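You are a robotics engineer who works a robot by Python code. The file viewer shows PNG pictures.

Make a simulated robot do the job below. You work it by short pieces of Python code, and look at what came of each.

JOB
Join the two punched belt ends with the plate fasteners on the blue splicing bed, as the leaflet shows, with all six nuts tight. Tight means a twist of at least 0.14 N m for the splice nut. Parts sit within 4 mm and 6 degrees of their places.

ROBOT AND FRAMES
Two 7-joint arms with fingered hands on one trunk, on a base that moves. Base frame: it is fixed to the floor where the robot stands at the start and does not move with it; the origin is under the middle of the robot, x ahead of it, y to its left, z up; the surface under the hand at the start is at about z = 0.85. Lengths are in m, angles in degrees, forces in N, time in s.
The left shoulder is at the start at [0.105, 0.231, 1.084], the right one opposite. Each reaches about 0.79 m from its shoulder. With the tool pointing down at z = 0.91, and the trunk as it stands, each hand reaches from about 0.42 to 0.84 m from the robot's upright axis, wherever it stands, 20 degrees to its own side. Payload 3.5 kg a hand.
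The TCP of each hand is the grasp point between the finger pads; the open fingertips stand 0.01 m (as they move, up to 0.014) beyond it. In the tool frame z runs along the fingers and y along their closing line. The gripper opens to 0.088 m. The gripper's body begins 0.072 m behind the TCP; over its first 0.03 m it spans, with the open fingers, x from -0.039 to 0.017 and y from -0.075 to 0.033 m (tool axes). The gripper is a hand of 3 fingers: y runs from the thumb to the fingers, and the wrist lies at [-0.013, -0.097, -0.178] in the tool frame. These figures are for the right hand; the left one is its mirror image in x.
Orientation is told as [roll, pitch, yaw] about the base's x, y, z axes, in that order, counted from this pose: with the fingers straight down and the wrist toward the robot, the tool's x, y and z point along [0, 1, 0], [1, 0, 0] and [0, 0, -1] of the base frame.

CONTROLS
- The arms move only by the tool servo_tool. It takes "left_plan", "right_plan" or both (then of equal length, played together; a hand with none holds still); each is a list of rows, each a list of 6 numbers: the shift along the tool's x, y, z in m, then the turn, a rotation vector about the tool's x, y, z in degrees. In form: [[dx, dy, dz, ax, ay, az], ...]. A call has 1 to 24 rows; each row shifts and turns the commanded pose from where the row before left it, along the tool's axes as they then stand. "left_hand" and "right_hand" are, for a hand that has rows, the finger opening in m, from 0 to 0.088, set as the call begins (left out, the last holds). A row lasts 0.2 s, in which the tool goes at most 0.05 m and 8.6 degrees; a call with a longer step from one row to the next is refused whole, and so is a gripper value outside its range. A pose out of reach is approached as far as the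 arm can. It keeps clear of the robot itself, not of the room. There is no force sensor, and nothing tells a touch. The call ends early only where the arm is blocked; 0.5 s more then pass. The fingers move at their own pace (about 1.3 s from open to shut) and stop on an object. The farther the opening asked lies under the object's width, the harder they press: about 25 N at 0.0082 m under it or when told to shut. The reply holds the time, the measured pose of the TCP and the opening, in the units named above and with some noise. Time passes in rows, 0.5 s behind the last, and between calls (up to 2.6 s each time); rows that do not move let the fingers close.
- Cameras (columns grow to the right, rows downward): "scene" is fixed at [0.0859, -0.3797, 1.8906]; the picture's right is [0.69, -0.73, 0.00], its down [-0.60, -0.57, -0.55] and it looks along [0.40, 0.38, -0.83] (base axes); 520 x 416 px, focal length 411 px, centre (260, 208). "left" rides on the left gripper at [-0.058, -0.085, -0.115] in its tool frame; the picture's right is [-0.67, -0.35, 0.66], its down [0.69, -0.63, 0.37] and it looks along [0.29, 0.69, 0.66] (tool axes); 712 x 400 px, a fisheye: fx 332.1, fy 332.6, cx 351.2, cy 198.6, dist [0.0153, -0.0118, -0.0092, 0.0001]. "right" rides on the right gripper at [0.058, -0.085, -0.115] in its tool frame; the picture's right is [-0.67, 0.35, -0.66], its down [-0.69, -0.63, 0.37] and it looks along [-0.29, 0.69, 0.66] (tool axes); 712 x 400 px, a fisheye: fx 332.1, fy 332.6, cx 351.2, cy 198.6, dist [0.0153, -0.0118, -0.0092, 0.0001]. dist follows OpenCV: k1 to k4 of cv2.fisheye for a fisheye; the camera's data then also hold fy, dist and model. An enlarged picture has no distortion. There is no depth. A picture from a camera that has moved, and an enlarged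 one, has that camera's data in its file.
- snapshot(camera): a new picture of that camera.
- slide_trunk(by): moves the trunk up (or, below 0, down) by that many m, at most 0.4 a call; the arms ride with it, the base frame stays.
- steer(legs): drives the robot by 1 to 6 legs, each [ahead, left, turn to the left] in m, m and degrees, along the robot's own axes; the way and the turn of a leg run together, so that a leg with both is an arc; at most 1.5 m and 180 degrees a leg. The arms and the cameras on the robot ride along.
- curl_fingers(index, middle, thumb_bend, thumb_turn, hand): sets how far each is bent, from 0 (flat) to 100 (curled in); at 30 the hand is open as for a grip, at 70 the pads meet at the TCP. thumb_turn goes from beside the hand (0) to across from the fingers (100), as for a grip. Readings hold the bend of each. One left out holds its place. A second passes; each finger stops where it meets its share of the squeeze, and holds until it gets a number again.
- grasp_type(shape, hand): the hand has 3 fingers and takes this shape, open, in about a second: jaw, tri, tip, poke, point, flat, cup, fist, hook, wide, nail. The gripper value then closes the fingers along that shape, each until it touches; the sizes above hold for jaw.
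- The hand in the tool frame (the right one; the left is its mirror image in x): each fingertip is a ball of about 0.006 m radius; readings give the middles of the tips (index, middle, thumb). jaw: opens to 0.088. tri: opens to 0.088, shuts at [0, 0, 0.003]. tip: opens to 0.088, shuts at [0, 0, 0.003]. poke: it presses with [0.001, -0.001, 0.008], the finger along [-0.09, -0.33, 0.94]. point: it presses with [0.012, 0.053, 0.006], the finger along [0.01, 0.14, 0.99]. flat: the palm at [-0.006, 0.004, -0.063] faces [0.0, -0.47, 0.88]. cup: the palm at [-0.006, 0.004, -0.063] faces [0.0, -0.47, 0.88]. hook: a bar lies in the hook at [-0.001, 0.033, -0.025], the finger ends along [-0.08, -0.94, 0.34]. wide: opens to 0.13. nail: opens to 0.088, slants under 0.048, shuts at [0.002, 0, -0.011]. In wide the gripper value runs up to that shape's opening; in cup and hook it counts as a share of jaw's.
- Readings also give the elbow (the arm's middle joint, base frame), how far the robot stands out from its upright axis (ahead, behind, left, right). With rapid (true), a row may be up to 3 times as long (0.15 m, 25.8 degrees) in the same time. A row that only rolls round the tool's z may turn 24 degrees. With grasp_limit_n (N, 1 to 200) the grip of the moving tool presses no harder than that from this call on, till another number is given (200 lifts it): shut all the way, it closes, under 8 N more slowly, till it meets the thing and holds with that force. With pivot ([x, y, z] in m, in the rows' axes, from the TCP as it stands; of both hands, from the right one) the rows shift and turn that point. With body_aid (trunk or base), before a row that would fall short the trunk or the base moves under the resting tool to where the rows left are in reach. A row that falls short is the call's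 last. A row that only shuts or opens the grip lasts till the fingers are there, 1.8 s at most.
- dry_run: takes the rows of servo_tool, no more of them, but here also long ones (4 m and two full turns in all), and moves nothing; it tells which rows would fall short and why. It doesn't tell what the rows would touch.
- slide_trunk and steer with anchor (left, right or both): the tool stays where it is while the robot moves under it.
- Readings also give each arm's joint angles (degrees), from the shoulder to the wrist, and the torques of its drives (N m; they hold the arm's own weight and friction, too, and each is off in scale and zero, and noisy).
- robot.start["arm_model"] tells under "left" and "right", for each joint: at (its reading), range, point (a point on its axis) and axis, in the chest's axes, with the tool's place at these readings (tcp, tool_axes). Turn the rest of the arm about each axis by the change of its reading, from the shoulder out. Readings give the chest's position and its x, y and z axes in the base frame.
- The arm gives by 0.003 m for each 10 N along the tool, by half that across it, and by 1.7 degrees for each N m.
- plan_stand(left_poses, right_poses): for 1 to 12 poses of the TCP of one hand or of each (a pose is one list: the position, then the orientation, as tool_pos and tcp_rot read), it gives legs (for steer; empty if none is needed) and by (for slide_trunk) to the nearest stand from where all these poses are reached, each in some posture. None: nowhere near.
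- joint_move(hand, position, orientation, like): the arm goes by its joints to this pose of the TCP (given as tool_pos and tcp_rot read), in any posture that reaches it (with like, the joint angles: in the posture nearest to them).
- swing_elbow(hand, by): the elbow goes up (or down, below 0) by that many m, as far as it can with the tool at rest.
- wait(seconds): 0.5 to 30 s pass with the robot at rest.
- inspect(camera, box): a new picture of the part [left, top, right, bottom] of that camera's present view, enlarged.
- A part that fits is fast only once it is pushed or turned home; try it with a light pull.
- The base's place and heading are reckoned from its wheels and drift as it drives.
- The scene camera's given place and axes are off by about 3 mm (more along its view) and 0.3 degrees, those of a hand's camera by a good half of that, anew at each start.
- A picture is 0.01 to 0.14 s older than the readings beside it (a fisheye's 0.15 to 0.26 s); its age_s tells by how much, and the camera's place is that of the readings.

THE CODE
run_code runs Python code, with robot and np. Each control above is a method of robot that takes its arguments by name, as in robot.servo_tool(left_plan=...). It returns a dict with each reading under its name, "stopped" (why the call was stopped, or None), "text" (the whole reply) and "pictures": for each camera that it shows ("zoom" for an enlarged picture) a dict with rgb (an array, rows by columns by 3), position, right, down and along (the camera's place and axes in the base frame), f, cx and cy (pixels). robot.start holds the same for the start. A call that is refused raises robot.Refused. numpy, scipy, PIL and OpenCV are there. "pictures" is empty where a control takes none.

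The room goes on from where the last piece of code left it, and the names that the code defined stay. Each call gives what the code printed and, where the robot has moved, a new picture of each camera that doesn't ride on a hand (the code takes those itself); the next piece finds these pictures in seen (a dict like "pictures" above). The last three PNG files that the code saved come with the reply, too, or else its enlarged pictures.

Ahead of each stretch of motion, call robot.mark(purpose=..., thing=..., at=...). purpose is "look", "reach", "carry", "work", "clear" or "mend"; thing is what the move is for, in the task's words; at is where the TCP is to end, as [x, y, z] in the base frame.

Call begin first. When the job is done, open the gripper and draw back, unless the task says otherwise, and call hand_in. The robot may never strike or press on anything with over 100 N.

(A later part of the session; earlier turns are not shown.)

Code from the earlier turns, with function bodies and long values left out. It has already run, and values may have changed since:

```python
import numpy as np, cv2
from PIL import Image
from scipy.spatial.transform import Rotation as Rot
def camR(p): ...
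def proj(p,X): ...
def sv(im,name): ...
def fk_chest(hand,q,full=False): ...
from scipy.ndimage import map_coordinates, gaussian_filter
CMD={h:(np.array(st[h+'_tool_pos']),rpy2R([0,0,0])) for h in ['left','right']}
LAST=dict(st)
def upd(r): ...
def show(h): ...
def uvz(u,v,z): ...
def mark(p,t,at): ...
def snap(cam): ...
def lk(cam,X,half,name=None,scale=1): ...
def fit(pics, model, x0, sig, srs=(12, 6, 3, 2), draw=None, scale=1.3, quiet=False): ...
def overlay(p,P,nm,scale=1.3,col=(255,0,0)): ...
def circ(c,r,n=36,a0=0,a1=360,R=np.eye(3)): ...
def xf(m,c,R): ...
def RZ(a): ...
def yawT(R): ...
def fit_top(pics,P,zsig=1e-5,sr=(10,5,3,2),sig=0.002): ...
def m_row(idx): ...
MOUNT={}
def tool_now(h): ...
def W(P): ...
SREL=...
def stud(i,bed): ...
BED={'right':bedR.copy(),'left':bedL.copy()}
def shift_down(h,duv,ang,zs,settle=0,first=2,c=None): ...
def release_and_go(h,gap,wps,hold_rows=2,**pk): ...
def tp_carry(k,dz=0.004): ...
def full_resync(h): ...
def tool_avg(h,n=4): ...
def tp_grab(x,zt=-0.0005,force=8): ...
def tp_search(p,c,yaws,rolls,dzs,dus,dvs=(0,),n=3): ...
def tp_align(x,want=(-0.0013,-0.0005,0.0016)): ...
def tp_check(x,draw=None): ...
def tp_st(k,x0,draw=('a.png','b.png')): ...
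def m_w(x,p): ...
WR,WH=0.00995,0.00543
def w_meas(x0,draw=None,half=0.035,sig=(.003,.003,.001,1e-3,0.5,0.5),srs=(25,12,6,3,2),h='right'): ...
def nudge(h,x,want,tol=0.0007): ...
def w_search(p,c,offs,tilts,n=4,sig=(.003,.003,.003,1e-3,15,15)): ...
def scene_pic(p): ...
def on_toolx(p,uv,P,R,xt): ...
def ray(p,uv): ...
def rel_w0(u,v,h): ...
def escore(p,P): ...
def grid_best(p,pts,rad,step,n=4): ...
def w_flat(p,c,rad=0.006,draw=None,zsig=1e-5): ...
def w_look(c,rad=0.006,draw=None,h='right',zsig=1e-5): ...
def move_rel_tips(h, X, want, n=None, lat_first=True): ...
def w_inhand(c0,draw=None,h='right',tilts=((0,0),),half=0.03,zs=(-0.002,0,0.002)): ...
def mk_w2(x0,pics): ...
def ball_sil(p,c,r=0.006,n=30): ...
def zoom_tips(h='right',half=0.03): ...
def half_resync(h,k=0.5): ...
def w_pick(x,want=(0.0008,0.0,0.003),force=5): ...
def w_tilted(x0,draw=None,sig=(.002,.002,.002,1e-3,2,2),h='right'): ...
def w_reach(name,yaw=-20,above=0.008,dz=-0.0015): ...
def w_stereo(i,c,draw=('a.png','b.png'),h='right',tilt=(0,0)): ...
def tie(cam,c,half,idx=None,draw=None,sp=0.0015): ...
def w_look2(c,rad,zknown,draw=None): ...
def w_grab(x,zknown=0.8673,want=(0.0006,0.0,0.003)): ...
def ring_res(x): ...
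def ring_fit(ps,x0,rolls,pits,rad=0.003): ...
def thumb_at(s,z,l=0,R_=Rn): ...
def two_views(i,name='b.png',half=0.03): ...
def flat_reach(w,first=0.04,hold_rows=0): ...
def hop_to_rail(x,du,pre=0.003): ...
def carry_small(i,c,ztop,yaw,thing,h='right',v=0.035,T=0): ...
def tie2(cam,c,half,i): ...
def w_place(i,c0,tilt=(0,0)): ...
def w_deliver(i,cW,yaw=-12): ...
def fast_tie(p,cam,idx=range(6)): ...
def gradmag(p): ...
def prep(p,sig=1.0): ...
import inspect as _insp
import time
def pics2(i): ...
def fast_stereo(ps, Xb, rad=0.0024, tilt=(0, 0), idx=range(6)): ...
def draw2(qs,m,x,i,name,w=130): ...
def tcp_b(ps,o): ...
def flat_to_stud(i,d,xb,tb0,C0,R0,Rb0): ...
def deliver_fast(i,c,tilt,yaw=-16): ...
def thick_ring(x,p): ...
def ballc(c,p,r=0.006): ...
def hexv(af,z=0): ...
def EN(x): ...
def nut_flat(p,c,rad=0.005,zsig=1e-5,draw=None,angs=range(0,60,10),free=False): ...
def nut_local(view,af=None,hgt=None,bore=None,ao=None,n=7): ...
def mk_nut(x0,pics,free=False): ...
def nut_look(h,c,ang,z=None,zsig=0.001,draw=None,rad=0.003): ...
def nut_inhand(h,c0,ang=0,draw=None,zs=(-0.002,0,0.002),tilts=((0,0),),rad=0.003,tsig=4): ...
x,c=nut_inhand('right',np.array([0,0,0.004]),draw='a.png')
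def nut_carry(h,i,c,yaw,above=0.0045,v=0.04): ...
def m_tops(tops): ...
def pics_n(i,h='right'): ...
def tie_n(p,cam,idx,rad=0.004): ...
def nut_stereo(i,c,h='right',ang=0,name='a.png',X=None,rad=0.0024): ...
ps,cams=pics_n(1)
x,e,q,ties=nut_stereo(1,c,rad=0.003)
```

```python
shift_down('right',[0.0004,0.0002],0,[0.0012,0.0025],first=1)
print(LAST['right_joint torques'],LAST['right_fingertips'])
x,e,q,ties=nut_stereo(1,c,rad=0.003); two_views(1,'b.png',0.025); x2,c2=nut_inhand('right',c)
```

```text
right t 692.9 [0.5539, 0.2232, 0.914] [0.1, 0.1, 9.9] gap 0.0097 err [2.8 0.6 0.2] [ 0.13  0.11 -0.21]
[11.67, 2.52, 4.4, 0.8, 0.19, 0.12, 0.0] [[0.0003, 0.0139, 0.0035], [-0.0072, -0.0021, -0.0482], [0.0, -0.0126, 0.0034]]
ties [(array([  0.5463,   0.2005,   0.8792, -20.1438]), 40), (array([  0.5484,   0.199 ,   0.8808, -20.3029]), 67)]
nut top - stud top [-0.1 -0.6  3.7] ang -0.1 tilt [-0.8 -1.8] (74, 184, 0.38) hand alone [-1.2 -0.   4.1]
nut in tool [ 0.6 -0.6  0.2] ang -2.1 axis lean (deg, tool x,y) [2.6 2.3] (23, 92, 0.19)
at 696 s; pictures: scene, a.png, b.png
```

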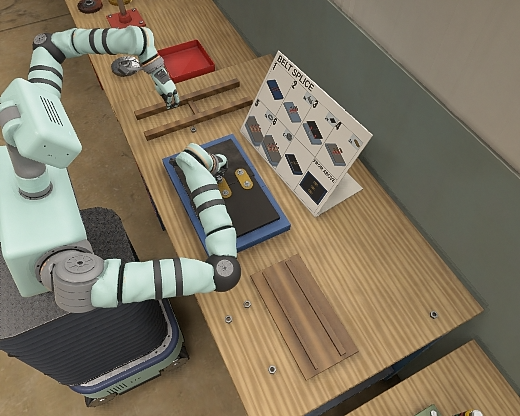

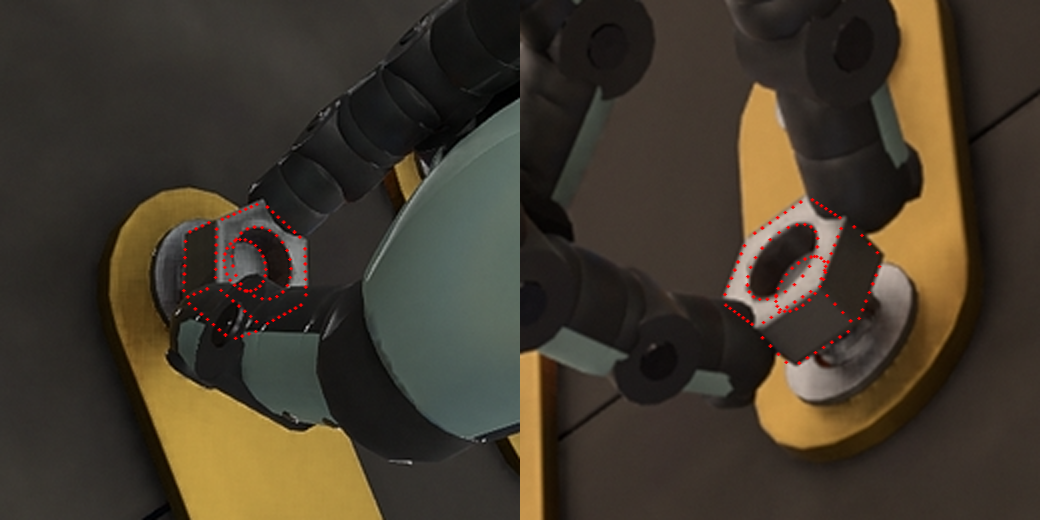

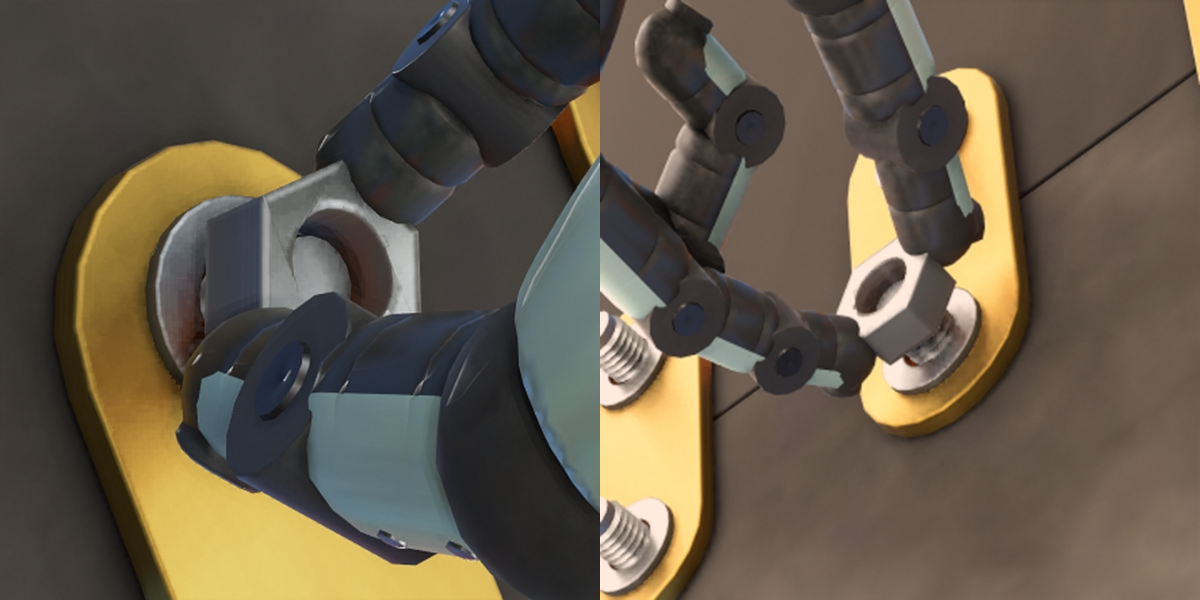

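```python
def roll(h,angs,gap=None,**kw):
    rows=[[0,0,0,0,0,float(a)] if np.isscalar(a) else [float(v) for v in a] for a in angs]; args={h+'_plan':rows}
    if gap is not None: args[h+'_hand']=gap
    r=upd(robot.servo_tool(**args,**kw)); P,R=CMD[h]
    if r.get('stopped') or 'short' in r['text']: print(r['text']); raise RuntimeError('roll ended short')
    for w in rows: P=P+R@np.array(w[:3]); R=R@Rot.from_rotvec(np.radians(w[3:])).as_matrix()
    CMD[h]=(P,R); return r
print(yawT(CMD['right'][1]),CMD['right'][0])
roll('right',[8,12,15,15,15,15,10],grasp_limit_n=8); show('right'); print(LAST['right_joint torques'],LAST['right_fingertips'],LAST['right_joint angles'])
c=np.array([0.0005,-0.0005,0.0008])
x,e,q,ties=nut_stereo(1,c,rad=0.003); two_views(1,'b.png',0.025); x2,c2=nut_inhand('right',c)
```

```text
(np.float64(10.0), np.float64(8.537736462515939e-07)) [0.5519 0.2232 0.9133]
right t 699.5 [0.5537, 0.2228, 0.9117] [-0.1, -0.1, -80.2] gap 0.0126 err [ 3.1 -2.  -0.3] [-0.23 -0.12 -0.28]
[13.71, 7.48, 2.85, -3.87, -0.68, -0.75, 0.09] [[0.0006, 0.0128, 0.0037], [-0.0072, -0.002, -0.0493], [-0.0003, -0.0119, 0.0018]] [136.8, 17.1, -114.5, 83.4, 138.3, -102.6, 173.0]
ties [(array([  0.5507,   0.2015,   0.8785, -19.997 ]), 37), (array([  0.5489,   0.2017,   0.8803, -20.0846]), 29)]
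nut top - stud top [-1.4 -2.2  5. ] ang -0.8 tilt [ 2.5 -3.1] (38, 195, 0.46) hand alone [-4.3 -4.9  5.5]
nut in tool [1.6 0.4 1.1] ang 4.6 axis lean (deg, tool x,y) [ 0.6 -0.3] (31, 92, 0.28)
at 702 s; pictures: scene, a.png, b.png
```

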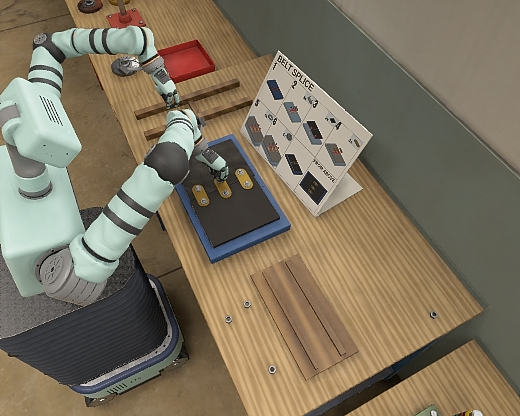

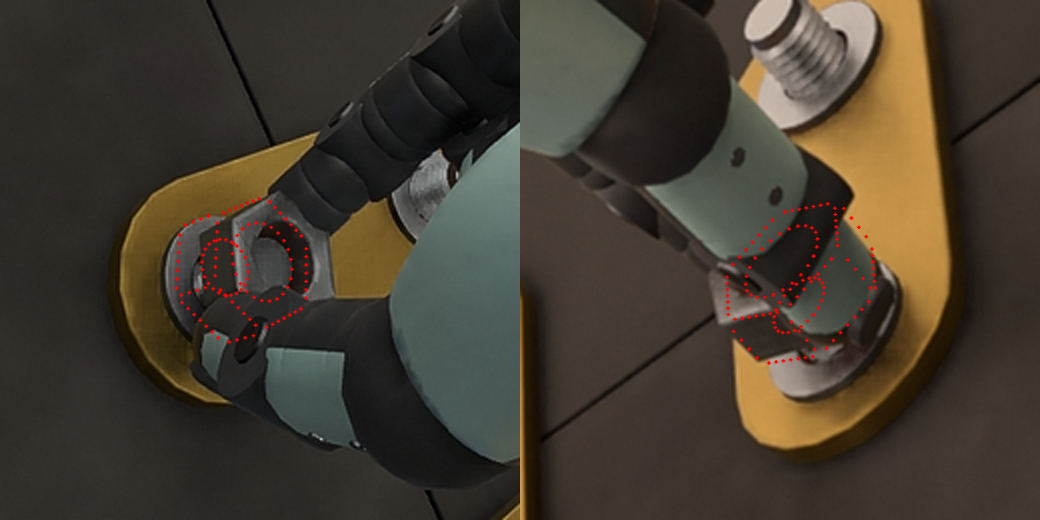

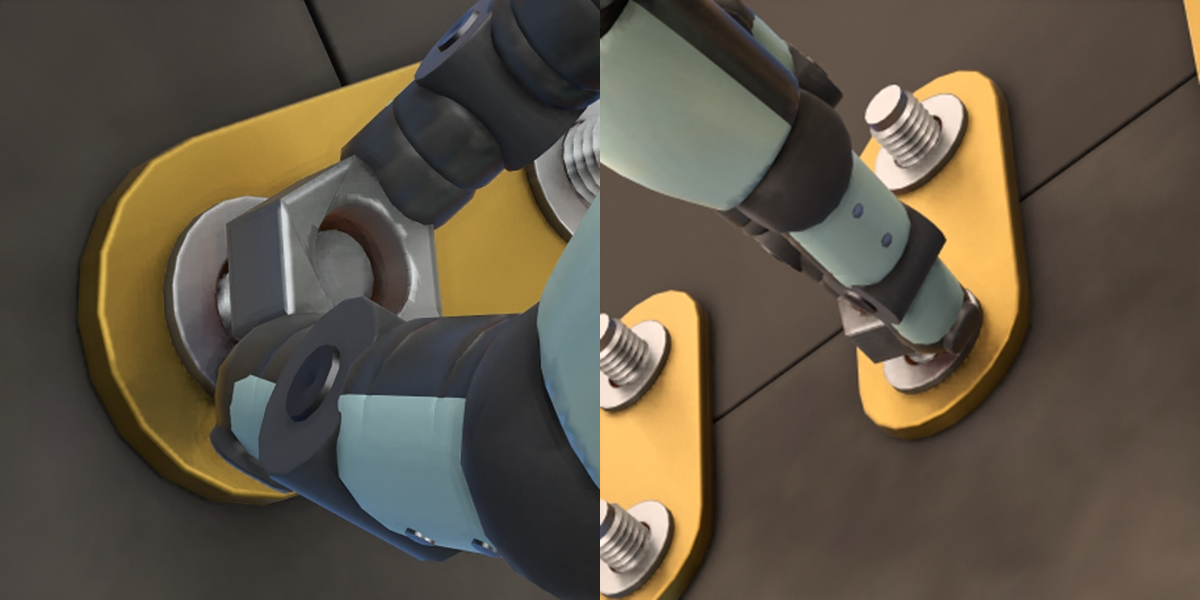

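```python
roll('right',[0,-16.6]+[-24]*7,gap=0.031); show('right'); print(LAST['right_joint torques'],LAST['right_fingertips'],LAST['right_joint angles'])
x2,c2=nut_inhand('right',np.array([0.0,0,0.0]),draw='a.png',rad=0.005); two_views(1,'b.png',0.025)
```

```text
right t 707.9 [0.5539, 0.2229, 0.9112] [-0.2, -0.2, 104.4] gap 0.0283 err [ 2.5  0.5 -1.5] [ 0.2   0.08 -0.17]
[14.78, 4.55, 5.46, 0.47, 0.3, 0.23, 0.05] [[0.0006, 0.0227, 0.0038], [-0.007, -0.0027, -0.0398], [0.0002, -0.0218, 0.0024]] [98.1, 35.6, -69.1, 73.0, 151.3, -93.9, -41.7]
nut in tool [-0.1 -2.8 -0.5] ang -0.1 axis lean (deg, tool x,y) [-1.3 -1.1] (42, 92, 0.2)
at 709 s; pictures: scene, a.png, b.png
```

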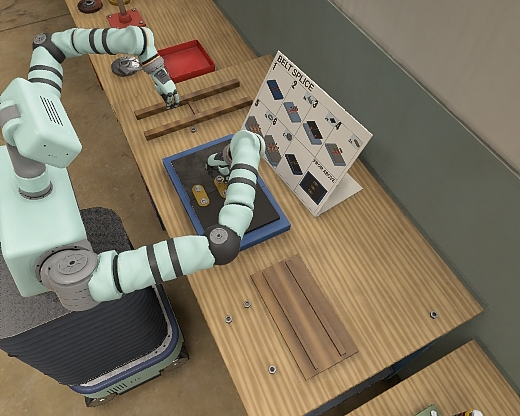

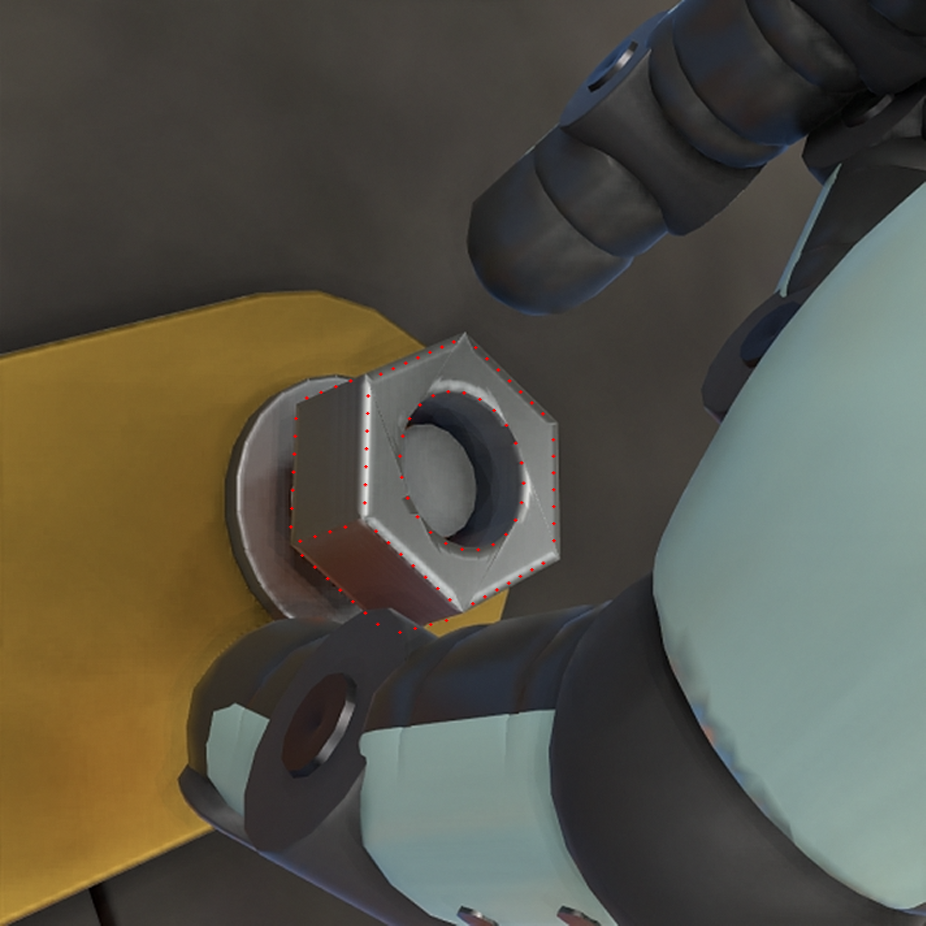

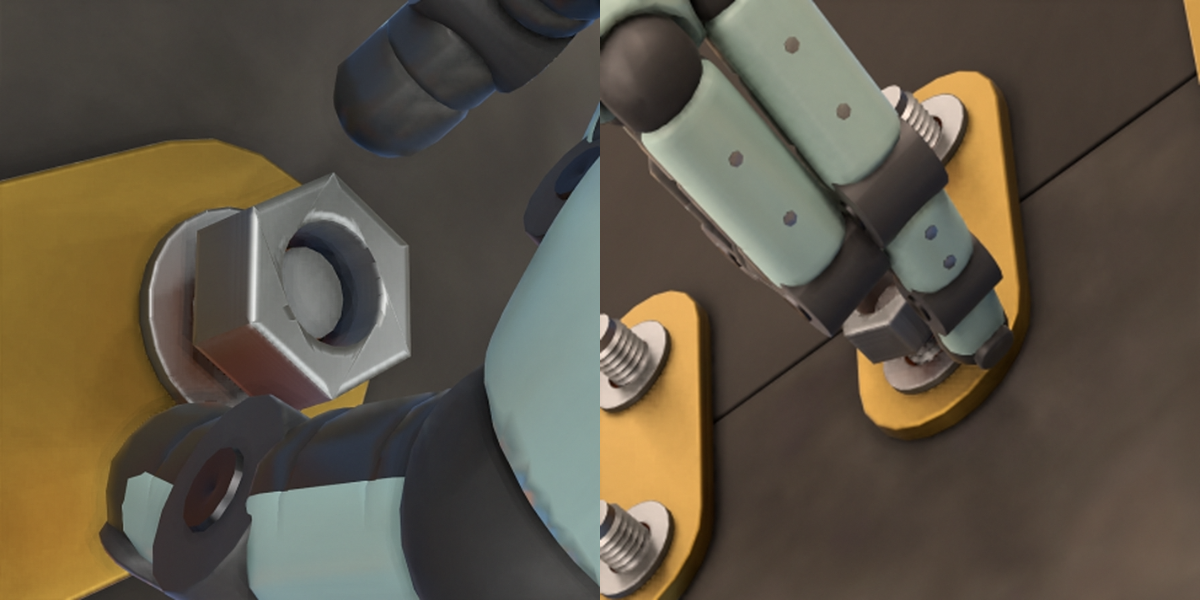

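```python
def stud_depth(p,x,lo=-0.005,hi=0.007):
    # how far the stud's top stands above the nut's top face (from its rim seen in or over the bore)
    R=EN(x); o=np.array(p['position']); v=o-x[:3]; v/=np.linalg.norm(v); ds=np.arange(lo,hi,0.0001); sc=[]; im=prep(p)
    for dz in ds:
        Pc,Tc=xf(circ([0,0,dz],0.0039,60),x[:3],R); loc=(Pc-x[:3])@R; vl=R.T@v
        vis=np.ones(60,bool) if dz>0 else np.linalg.norm((loc+vl*(-dz/vl[2]))[:,:2],axis=1)<0.0046
        if vis.sum()<10: sc.append(0); continue
        nn=(Pc-(x[:3]+R[:,2]*dz))/0.0039
        a=proj(p,(Pc-nn*0.00025)[vis]); b=proj(p,(Pc+nn*0.00025)[vis])
        f=lambda uv: map_coordinates(im.mean(2),[uv[:,1],uv[:,0]],order=1,mode='nearest')
        sc.append(np.median(f(a)-f(b)))
    k=int(np.argmax(sc)); return ds[k],sc[k]
def nut_state(h,c0,draw=None,rad=0.004,angs=(0,)):
    P,R=tool_now(h); p=lk(h,P+R@c0,0.028); y=yawT(R)[0]; best=None
    for ang in angs:
      for dz in (-0.0015,0.0015):
        x0=np.r_[P+R@(c0+[0,0,dz]),y+ang,0,0]; m=mk_nut(x0,[p]); d=grid_best(p,m(x0,p)[0],rad,0.0004,n=1)[0]
        x,q=fit([p],m,x0+np.r_[d,0,0,0],[.002,.002,.002,6,0.7,0.7],srs=(12,6,3,2),quiet=True)
        if best is None or q[0]/q[1]>best[1][0]/best[1][1]: best=(x,q,m)
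    x,q,m=best; dz,s=stud_depth(p,x); c=R.T@(x[:3]-P); a=(x[3]-y+30)%60-30
    if draw: overlay(p,np.vstack([m(x,p)[0],xf(circ([0,0,dz],0.0039,30),x[:3],EN(x))[0]]),draw,0.9)
    print('yaw %.1f nut in tool'%y,(c*1000).round(1),'ang %.1f'%a,'stud over nut %.1f (%.0f)'%(dz*1000,s),q); return c,a,dz,q
c,a,dz,q=nut_state('right',c2,'a.png')
P0,R0=CMD['right']; sh=R0.T@np.array([0.0005,-0.0011,0])
roll('right',[list(sh)+[0,0,0],14,24,24,24,24,24,20,13],gap=0.0); show('right'); print(LAST['right_joint torques'],LAST['right_fingertips'],LAST['right_joint angles'])
c,a,dz,q=nut_state('right',np.array([0.0005,0,0.0005]),'b.png')
roll('right',[[0,0,0.0005,0,0,0],-14,-24,-24,-24,-24,-24,-24,-22+a*-1.0 if abs(a)<2 else -20],gap=0.031); show('right'); print(LAST['right_joint torques'],LAST['right_joint angles'])
c,a,dz,q=nut_state('right',np.array([0,-0.0015,0.0]),'c.png')
```

```text
yaw 104.4 nut in tool [ 0.6 -3.7 -2.2] ang -0.2 stud over nut -3.9 (54) (48, 92, 0.2)
right t 715.6 [0.5547, 0.2203, 0.9117] [0.2, 0.1, -62.5] gap 0.0128 err [ 3.8 -2.7 -2.8] [ 0.18 -0.28 -0.11]
[13.2, 6.3, 3.83, -3.0, -0.27, -0.58, -0.01] [[0.0003, 0.0125, 0.0039], [-0.0072, -0.0018, -0.0491], [0.001, -0.014, 0.0019]] [136.4, 22.8, -112.1, 93.2, 123.4, -94.4, 161.5]
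yaw -62.5 nut in tool [ 2.5 -2.3 -1. ] ang 2.2 stud over nut -3.1 (60) (22, 92, 0.34)
right t 721.2 [0.5542, 0.2204, 0.9118] [0.0, -0.1, 115.7] gap 0.0302 err [ 0.7 -1.4 -2.4] [0.07 0.21 0.  ]
[15.32, 4.05, 4.9, 0.28, 0.3, 0.2, 0.07] [97.8, 31.0, -66.3, 66.2, 156.1, -106.9, -46.2]
yaw 115.6 nut in tool [ 0.4 -2.1 -1.4] ang 4.6 stud over nut -2.8 (60) (26, 92, 0.31)
at 721 s; pictures: scene, a.png, b.png, c.png
```

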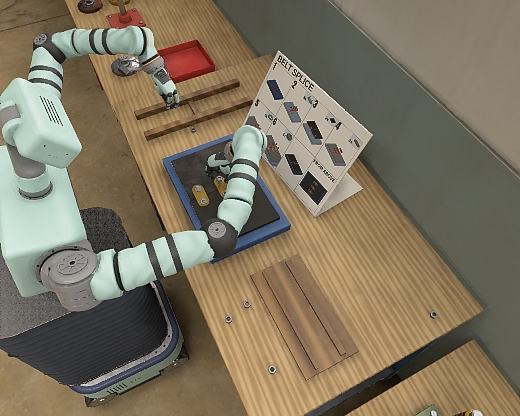

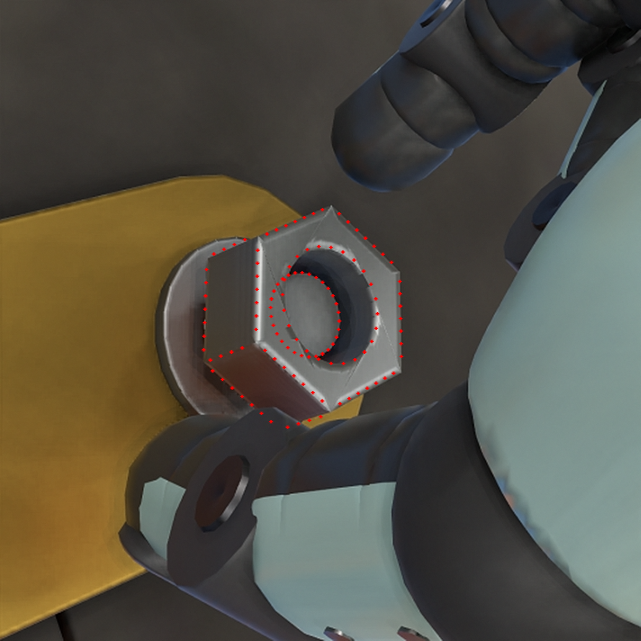

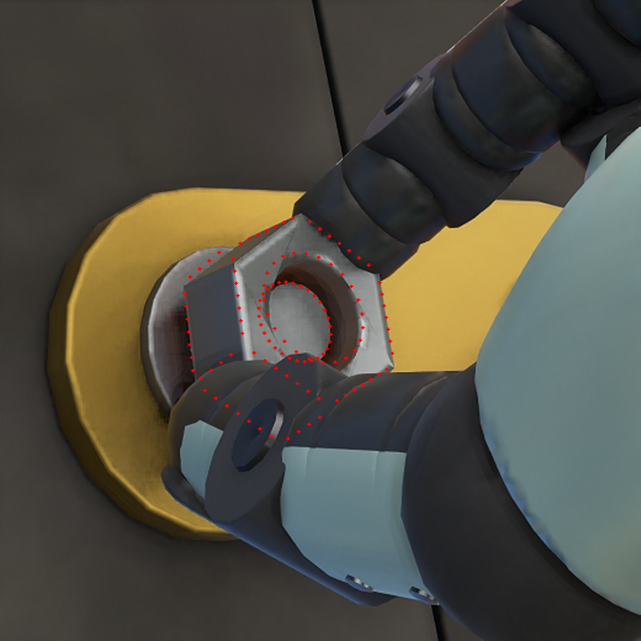

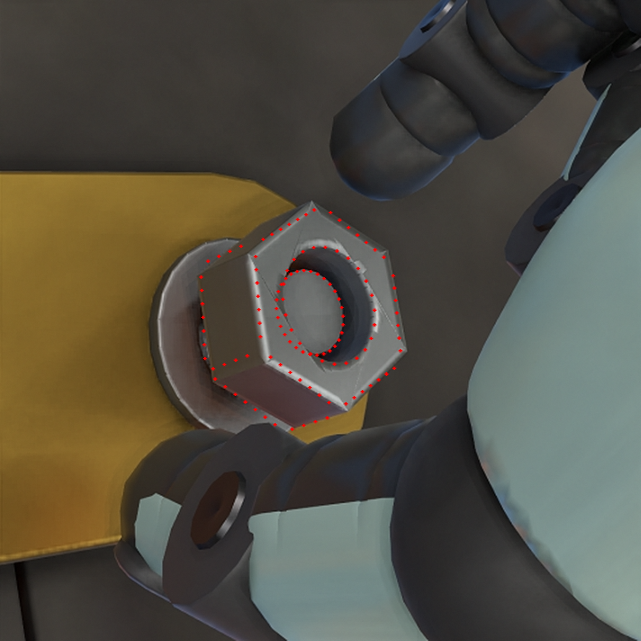

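```python
def nut_state(h,c0,draw=None,rad=0.003,angs=(-20,-10,0,10,20,30),quiet=False):
    P,R=tool_now(h); p=lk(h,P+R@c0,0.026); y=yawT(R)[0]; cand=[]
    g=np.arange(-rad,rad+1e-9,0.0004); D=np.array([[a,b,0] for a in g for b in g])
    for ang in np.arange(min(angs),max(angs)+0.1,5):
        x0=np.r_[P+R@c0,y+ang,0,0]; m=mk_nut(x0,[p]); s=escore(p,m(x0,p)[0][None]+D[:,None]); k=np.argmax(s); cand.append((s[k],x0+np.r_[D[k],0,0,0],m))
    cand.sort(key=lambda t:-t[0]); best=None
    for s,x0,m in cand[:2]:
        x,q=fit([p],m,x0,[.002,.002,.0007,6,0.7,0.7],srs=(8,4,2),quiet=True)
        if best is None or q[0]/q[1]>best[1][0]/best[1][1]: best=(x,q,m)
    x,q,m=best; dz,s=stud_depth(p,x); c=R.T@(x[:3]-P); a=(x[3]-y+30)%60-30
    if draw is not None:
        overlay(p,np.vstack([m(x,p)[0],xf(circ([0,0,dz],0.0039,30),x[:3],EN(x))[0]]),'/tmp/_t.png',0.7); draw.append(np.array(Image.open('/tmp/_t.png').convert('RGB'))[60:440,60:440]); import os; os.remove('/tmp/_t.png')
    print('t %.1f yaw %.1f nut in tool'%(LAST['clock'],y),(c*1000).round(1),'ang %.1f'%a,'stud over nut %.1f (%.0f)'%(dz*1000,s),q); return c,a,dz,q
def sheet(L,name,n=4):
    L=list(L)
    while len(L)%n and len(L)>n: L.append(L[0]*0)
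    sv(np.vstack([np.hstack(L[k:k+n]) for k in range(0,len(L),n)]),name)
def ramp(total,top=24):
    n=int(np.ceil(abs(total)/top+0.9)); w=np.ones(n); w[0]=0.55; w[-1]=0.55
    if n>2 and abs(total)/w.sum()>top: return ramp(total,top*0.9)
    return list(total*w/w.sum())
def cyaw(h): return yawT(CMD[h][1])[0]
def turn_to(h,yend,shift=(0,0,0),lim=8,top=24):
    roll(h,[list(CMD[h][1].T@np.array(shift,float))+[0,0,0]]+ramp(cyaw(h)-yend,top),gap=0.0,grasp_limit_n=lim)
def back_to(h,ystart,down=0.00066,shift=(0,0)):
    roll(h,[list(CMD[h][1].T@np.array([shift[0],shift[1],-down]))+[0,0,0]]+ramp(cyaw(h)-ystart),gap=0.031)
SH=[]; t0=time.time(); c,a,dz,q=nut_state('right',np.array([0,-0.001,0.0]),SH); print(time.time()-t0)
for k in range(3):
    turn_to('right',-66,shift=(0.0003,0.0009,0) if k==0 else (0,0,0)); print(LAST['right_joint torques'],LAST['right_finger_gap'])
    if k==0: nut_state('right',np.array([0.001,-0.001,0.0]),SH)
    back_to('right',120); c,a,dz,q=nut_state('right',np.array([0,-0.0015,0.0]),SH)
    if abs(a)>14: break
sheet(SH,'a.png',3)
```

```text
t 721.2 yaw 115.5 nut in tool [-0.6 -1.3  0.9] ang 12.7 stud over nut -2.6 (70) (42, 103, 0.25)
11.289633512496948
[14.23, 6.52, 4.77, -2.02, -0.2, -0.37, 0.06] 0.0117
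t 729.2 yaw -66.0 nut in tool [ 1.3 -2.6 -1.1] ang 9.4 stud over nut -2.4 (80) (22, 92, 0.15)
t 734.6 yaw 119.9 nut in tool [ 0.9 -2.1 -0.5] ang 2.0 stud over nut -2.2 (79) (37, 92, 0.21)
[13.14, 5.38, 4.95, -1.7, 0.01, -0.15, 0.01] 0.0151
t 744.1 yaw 119.9 nut in tool [ 1.9 -3.   0.3] ang -1.0 stud over nut -1.3 (94) (31, 92, 0.21)
[13.99, 5.6, 4.34, -2.47, -0.14, -0.38, 0.07] 0.0115
t 753.0 yaw 119.8 nut in tool [ 1.6 -3.5 -1.5] ang -1.7 stud over nut -1.0 (85) (43, 92, 0.25)
at 753 s; pictures: scene, a.png
```

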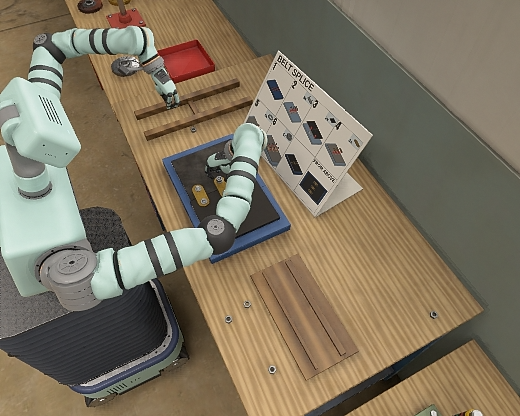

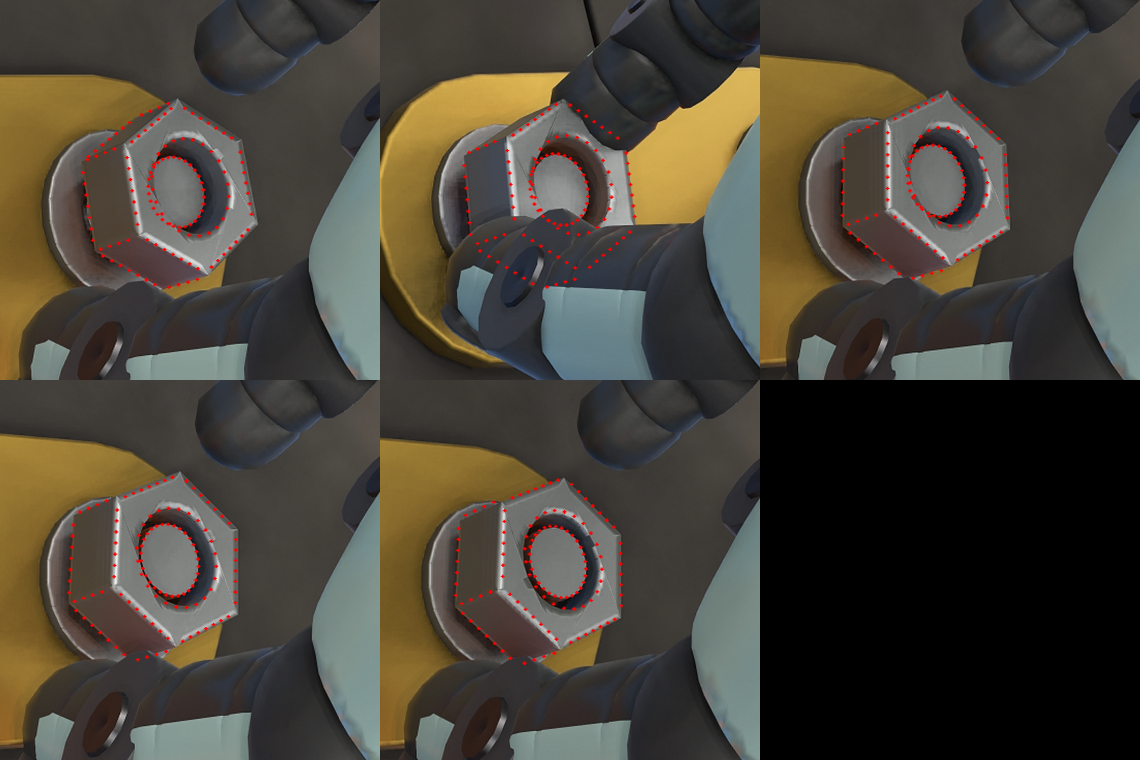

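```python
SH=[]
for k in range(4):
    t0=LAST['clock']; turn_to('right',-64); t1=LAST['clock']; print(LAST['right_joint torques'],LAST['right_finger_gap'])
    back_to('right',120,down=0.00085); print('times',t0,t1,LAST['clock'],LAST['right_tool_pos']); c,a,dz,q=nut_state('right',np.array([0,-0.0013,0.0013]),SH,angs=(-10,20))
    if abs(a)>14: break
sheet(SH,'a.png',4); two_views(1,'b.png',0.025)
```

```text
[13.69, 4.31, 5.11, -1.83, 0.16, 0.07, 0.06] 0.0105
times 753.0 758.4 761.9 [0.5567, 0.2218, 0.9085]
t 761.9 yaw 120.1 nut in tool [-0.4 -0.5  1.3] ang -0.3 stud over nut 0.5 (78) (46, 92, 0.36)
[12.84, 4.29, 5.47, -1.73, 0.15, 0.09, 0.06] 0.0131
times 761.9 767.3 770.6 [0.5549, 0.2218, 0.9083]
t 770.6 yaw 119.8 nut in tool [ 1.8 -1.7  0.1] ang -1.1 stud over nut 0.9 (73) (43, 92, 0.18)
[13.61, 5.6, 4.03, -2.42, -0.21, -0.4, 0.05] 0.0113
times 770.6 776.1 779.6 [0.5555, 0.2229, 0.9064]
t 779.6 yaw 120.2 nut in tool [ 0.1 -1.   0.2] ang -4.4 stud over nut 1.5 (49) (27, 92, 0.25)
[13.39, 4.94, 4.34, -1.44, 0.47, -0.22, 0.05] 0.0125
times 779.6 785.0 788.3 [0.555, 0.2225, 0.9075]
t 788.3 yaw 120.2 nut in tool [ 1.8 -2.3  1.1] ang 17.1 stud over nut 2.8 (36) (32, 103, 0.22)
at 790 s; pictures: scene, a.png, b.png
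```

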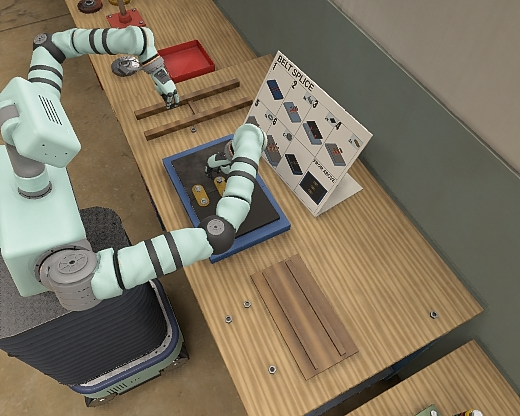

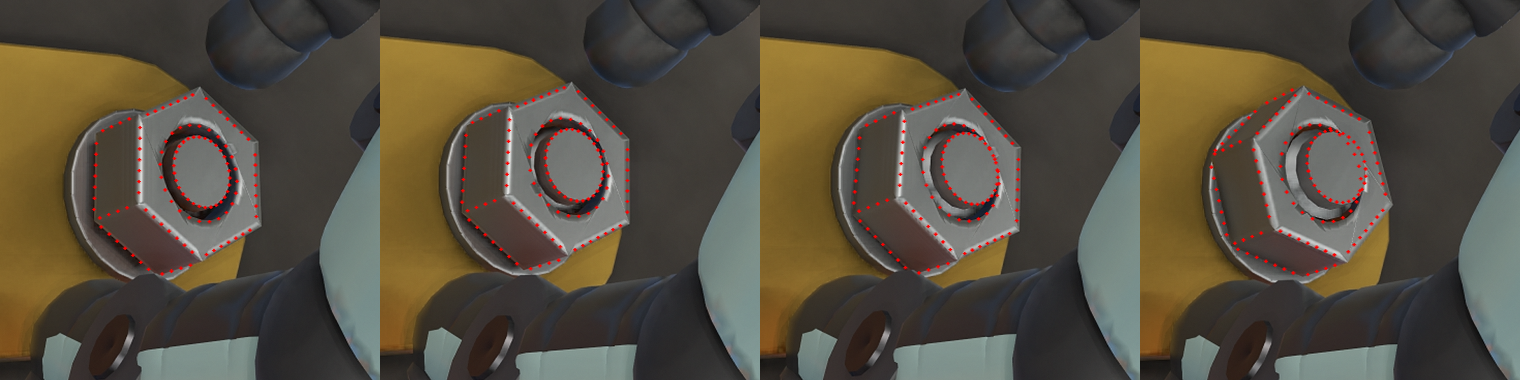

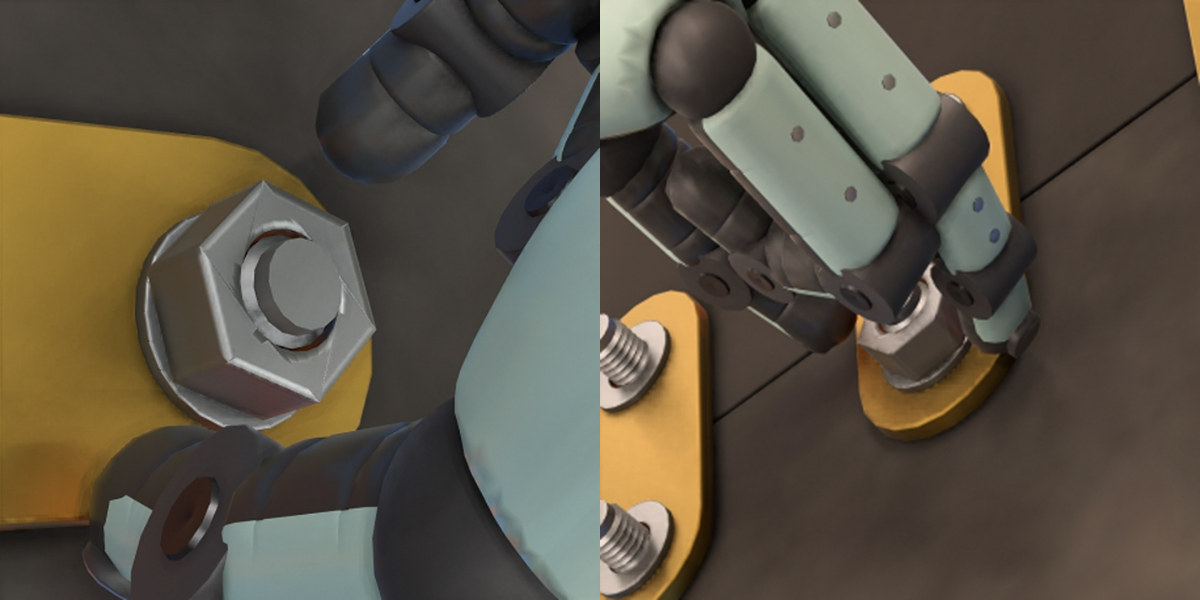

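```python
SH=[]; cz=np.array([0.0003,-0.0013,0.001])
roll('right',[0],gap=0.0,grasp_limit_n=16); print(LAST['right_joint torques'],LAST['right_finger_gap'],LAST['right_fingertips']); c,a,dz,q=nut_state('right',cz,SH,angs=(-10,25))
for k in range(3):
    roll('right',[6,9,9,6]); print(LAST['right_joint torques'],LAST['right_finger_gap'],LAST['right_fingertips']); c,a,dz,q=nut_state('right',cz,SH,angs=(-10,40))
    if abs(a)>18: break
sheet(SH,'a.png',4)
```

```text
[15.53, 5.21, 5.25, 0.76, 0.24, 0.22, 0.01] 0.0174 [[0.008, 0.0096, 0.003], [-0.0066, -0.0029, -0.0438], [-0.0008, -0.0138, 0.0018]]
t 794.1 yaw 119.8 nut in tool [ 1.1 -1.1  1.8] ang 17.7 stud over nut 2.2 (11) (25, 103, 0.16)
[14.09, 9.41, 5.53, -2.29, -1.42, -0.42, -0.25] 0.0109 [[0.0041, 0.0064, 0.0019], [-0.0078, -0.0022, -0.0494], [0.0084, 0.0033, -0.0039]]
t 797.4 yaw 90.2 nut in tool [-2.2 -3.7  0.5] ang 6.9 stud over nut 6.4 (3) (13, 92, 0.25)
[11.3, 11.76, 3.01, -4.22, -2.06, -2.0, -0.38] 0.0057 [[0.0015, 0.0042, 0.0027], [-0.0078, -0.0022, -0.0494], [0.0062, 0.0033, -0.0018]]
t 800.7 yaw 60.3 nut in tool [-1.5 -3.7 -0.4] ang -24.5 stud over nut 5.6 (3) (17, 103, 0.32)
at 801 s; pictures: scene, a.png
```

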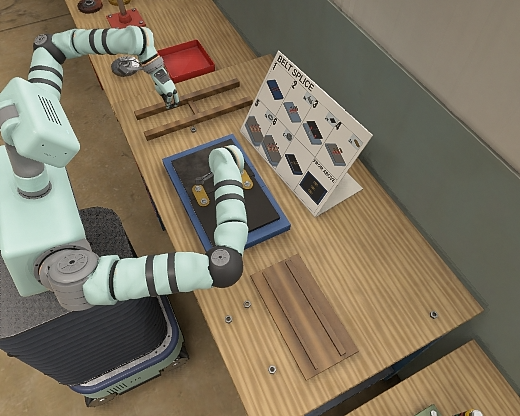

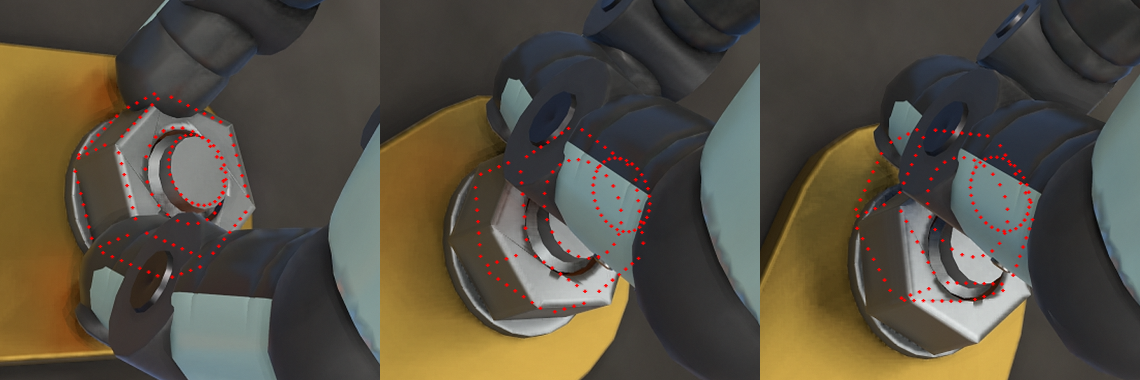

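```python
mark('mend','splice nut',CMD['right'][0]+[0,0,0.014])
roll('right',[[0,0,-0.005,0,0,0],[0,0,-0.005,0,0,0],[0,0,-0.004,0,0,0]]); print(LAST['right_joint torques'],LAST['right_finger_gap'],LAST['right_fingertips'])
roll('right',[-8,-9],gap=0.031); print(LAST['right_joint torques'],LAST['right_finger_gap'],LAST['right_fingertips'])
SH=[]; c,a,dz,q=nut_state('right',np.array([0,-0.001,0.015]),SH,angs=(-30,30),rad=0.005); sheet(SH,'a.png'); two_views(1,'b.png',0.025)
sv(lk('left',stud(1,BED['left']),0.12)['rgb'],'c.png')
```

```text
[14.32, 4.56, 6.11, -0.06, 0.18, 0.2, 0.08] 0.0001 [[0.0007, 0.0049, 0.0038], [-0.0072, -0.0029, -0.0419], [0.0022, -0.0046, 0.0024]]
[14.45, 4.16, 5.58, 0.14, 0.26, 0.21, 0.07] 0.0281 [[0.0004, 0.0199, 0.0039], [-0.007, -0.0034, -0.0399], [-0.0006, -0.0215, 0.0027]]
t 802.7 yaw 77.3 nut in tool [ 0.8 -3.3 11.6] ang -6.8 stud over nut 2.5 (95) (30, 92, 0.22)
at 805 s; pictures: scene, a.png, b.png, c.png
```

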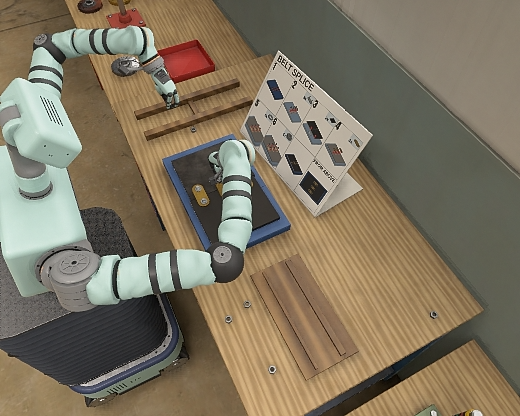

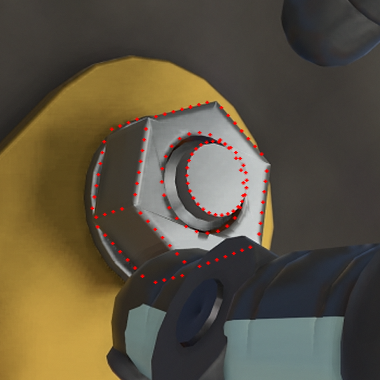

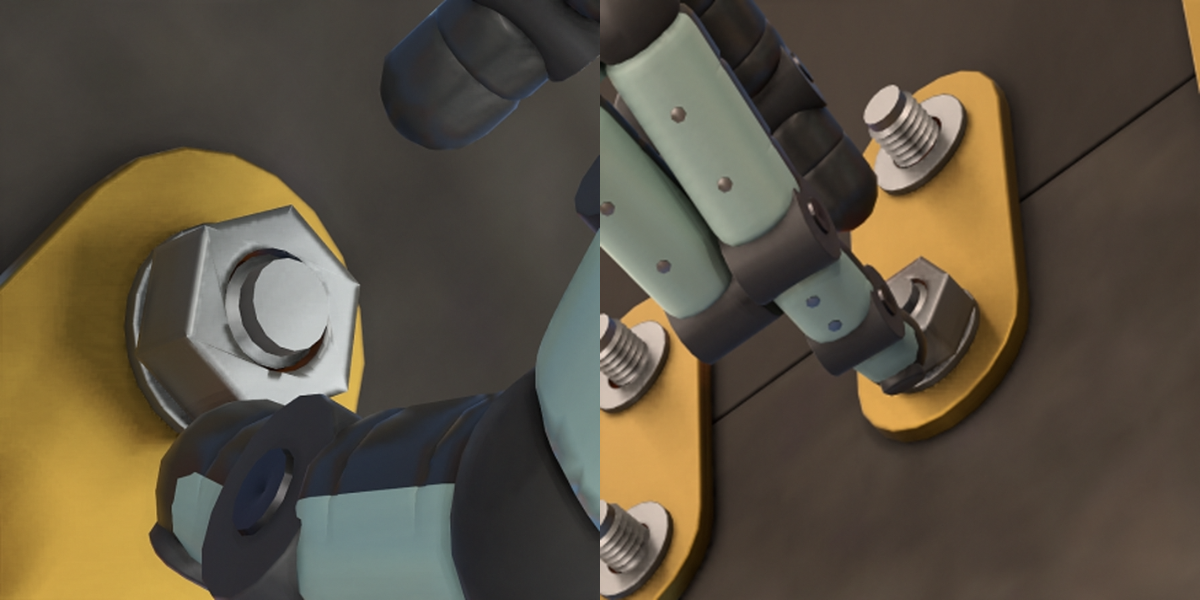

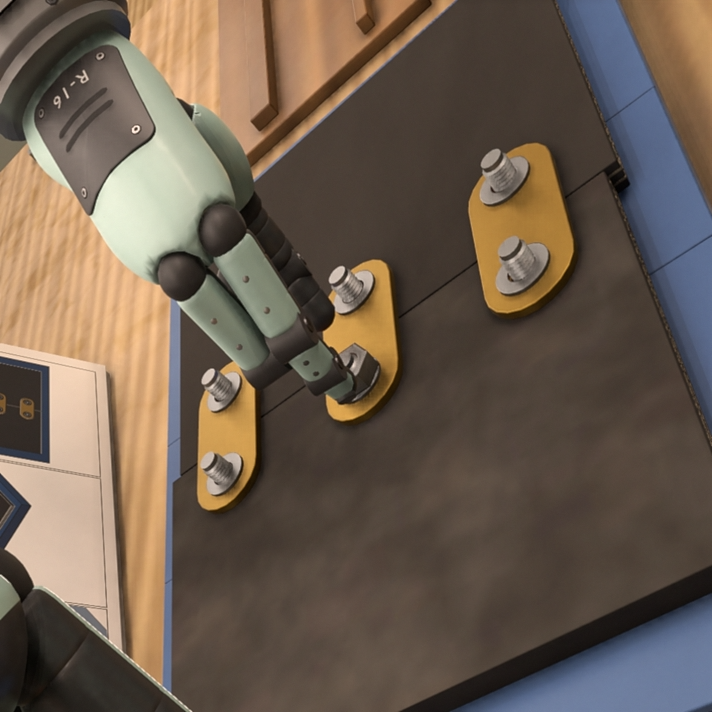

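```python
r=robot.snapshot(camera='right'); print([k for k in r if k!='pictures']); print(r['text'][:600])
print(MOUNT)
def jac(h,q,L=None):
    L=L or LAST; p,r,pts,axs=fk_chest(h,np.array(q,float),True)
    J=np.vstack([np.cross(axs,p-pts).T,axs.T]); return np.vstack([r.T@J[:3],r.T@J[3:]])   # tool axes
J=jac('right',LAST['right_joint angles']); print(J.round(3))
sig=np.array([.4,.4,.3,.3,.12,.12,.03]); A=J.T/sig[:,None]; print('sd of wrench',np.sqrt(np.diag(np.linalg.inv(A.T@A+np.diag([0,0,0,100,100,0])))))
```

```text
['stopped', 'text', 'taken']
taken
{'left': (array([-0.0601, -0.085 , -0.1149]), array([[-0.6687,  0.6861,  0.2865],
       [-0.3469, -0.6287,  0.696 ],
       [ 0.6577,  0.366 ,  0.6584]])), 'right': (array([ 0.0573, -0.0856, -0.1154]), array([[-0.6688, -0.686 , -0.2865],
       [ 0.3492, -0.6301,  0.6936],
       [-0.6563,  0.3638,  0.661 ]]))}
[[-0.099 -0.225 -0.085  0.306  0.158 -0.031  0.03 ]
 [ 0.123 -0.443  0.125  0.16   0.094  0.155  0.01 ]
 [-0.427 -0.084 -0.389 -0.006 -0.063 -0.082 -0.008]
 [ 0.057  0.188 -0.86   0.026 -0.537 -0.835  0.   ]
 [-0.956 -0.274 -0.51  -0.089  0.839  0.118  0.602]
 [-0.289  0.943  0.023 -0.996 -0.089  0.537  0.799]]
sd of wrench [0.7552 0.7477 0.6672 0.0906 0.0951 0.0702]
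at 807 s; pictures: none, as the robot has not moved
```

```python
def fish_rays(p):
    H,W_=p['rgb'].shape[:2]; u,v=np.meshgrid(np.arange(W_),np.arange(H)); x=(u-p['cx'])/p['f']; y=(v-p['cy'])/p['fy']; td=np.hypot(x,y)+1e-12; t=td.copy(); k=p['dist']
    for _ in range(10): t=td/(1+k[0]*t**2+k[1]*t**4+k[2]*t**6+k[3]*t**8)
    return np.stack([x/td*np.sin(t),y/td*np.sin(t),np.cos(t)],-1),td
def scene_depth(p,d,h):
    o=np.array(p['position']); D=d@camR(p).T; bed=BED[h]; ob=RZ(20)@(o-bed[:3]); Db=D@RZ(20).T; dzz=np.minimum(Db[...,2],-1e-6)
    s1=(0.0135-ob[2])/dzz; X=ob+Db*s1[...,None]; on1=(abs(X[...,0])<0.105)&(abs(X[...,1])<0.16)
    s2=(0.0-ob[2])/dzz; X=ob+Db*s2[...,None]; on2=(abs(X[...,0])<0.135)&(abs(X[...,1])<0.185)
    s3=(-0.0295-ob[2])/dzz; X=ob+Db*s3[...,None]; on3=(X[...,0]>-0.2)&(X[...,0]<0.45)
    s=np.where(on1,s1,np.where(on2,s2,np.where(on3,s3,1.0))); ok=on1|on2|on3
    # leaflet
    a=RZ(20)@(W(uvz(0.608,0.600,0.85))-bed[:3]); b=RZ(20)@(W(uvz(0.660,0.187,0.85))-bed[:3]); e1=(b-a)/np.linalg.norm(b-a); back=np.cross([0,0,1],e1); back*=np.sign(back[0]); e2=np.cos(np.radians(30))*np.array([0,0,1])+np.sin(np.radians(30))*back; n=np.cross(e1,e2)
    sl=((a-ob)@n)/np.where(abs(Db@n)<1e-6,1e-6,Db@n); X=ob+Db*sl[...,None]-a; onl=(sl>0)&(sl<s)&(X@e1>0)&(X@e1<np.linalg.norm(b-a))&(X@e2>0)&(X@e2<0.28)
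    return np.where(onl,sl,s),ok|onl
def hand_mask(h):
    m=np.ones((400,712),np.uint8); poly=np.array([(262,235),(325,180),(432,120),(525,130),(600,155),(712,150),(712,400),(262,400)])
    if h=='left': poly[:,0]=703-poly[:,0]
    cv2.fillPoly(m,[poly.astype(np.int32)],0); return m>0
def give(A,B,h='right',verbose=True):
    # motion of the tool from picture A to picture B, in the tool's axes: shift (mm), turn (deg)
    d,td=fish_rays(A); s,ok=scene_depth(A,d,h); g=lambda p,sg: cv2.GaussianBlur(np.log(p['rgb'].astype(np.float32).mean(2)+25),(0,0),sg)
    Pm,Rm=MOUNT[h]; y=np.zeros(6); base=dict(position=np.zeros(3),right=[1,0,0],down=[0,1,0],along=[0,0,1],model='fisheye',dist=A['dist'],f=A['f'],fy=A['fy'],cx=A['cx'],cy=A['cy'])
    for sg in (2.5,1.0):
        a=g(A,sg); b=g(B,sg); a-=cv2.GaussianBlur(a,(0,0),10); b-=cv2.GaussianBlur(b,(0,0),10); gy,gx=np.gradient(a); gm=np.hypot(gx,gy)
        M=ok&hand_mask(h)&(td<1.0); M[:6]=M[-6:]=False; M[:,:6]=M[:,-6:]=False; M&=gm>np.percentile(gm[M],85)
        Xt=Pm+(d[M]*s[M][:,None])@Rm.T
        def uvf(y): return proj(base,(((Xt-y[:3]*1e-3)@Rot.from_rotvec(np.radians(y[3:])).as_matrix())-Pm)@Rm)
        u0=uvf(np.zeros(6)); Jm=np.stack([((uvf(np.eye(6)[k]*0.01)-u0)/0.01*np.c_[gx[M],gy[M]]).sum(1) for k in range(6)],1)
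        for it in range(8):
            uv=uvf(y); r=map_coordinates(b,[uv[:,1],uv[:,0]],order=1,mode='nearest')-a[M]; sc=1.5*np.median(abs(r))+1e-6; w=1/(1+(r/(2*sc))**2)
            Hh=(Jm*w[:,None]).T@Jm; y-=np.linalg.solve(Hh,(Jm*w[:,None]).T@r)
    if verbose: print('give: shift mm',y[:3].round(2),'turn deg',y[3:].round(3),'-> twist %.2f N m'%(abs(y[5])/1.7),'(sd %.3f deg)'%(3*sc*np.sqrt(np.linalg.inv(Hh)[5,5])))
    return y
A=snap('right'); B=snap('right'); t0=time.time(); y=give(A,B); print(time.time()-t0)
d,td=fish_rays(A); s,ok=scene_depth(A,d,'right'); im=A['rgb'].copy(); im[~(ok&hand_mask('right')&(td<1.0))]//=3; sv(np.vstack([im,cv2.applyColorMap(np.clip(s*500,0,255).astype(np.uint8),cv2.COLORMAP_JET)]),'a.png')
```

```text
give: shift mm [ 0. -0.  0.] turn deg [-0.    -0.001  0.   ] -> twist 0.00 N m (sd 0.000 deg)
0.5270600318908691
at 810 s; pictures: a.png
```

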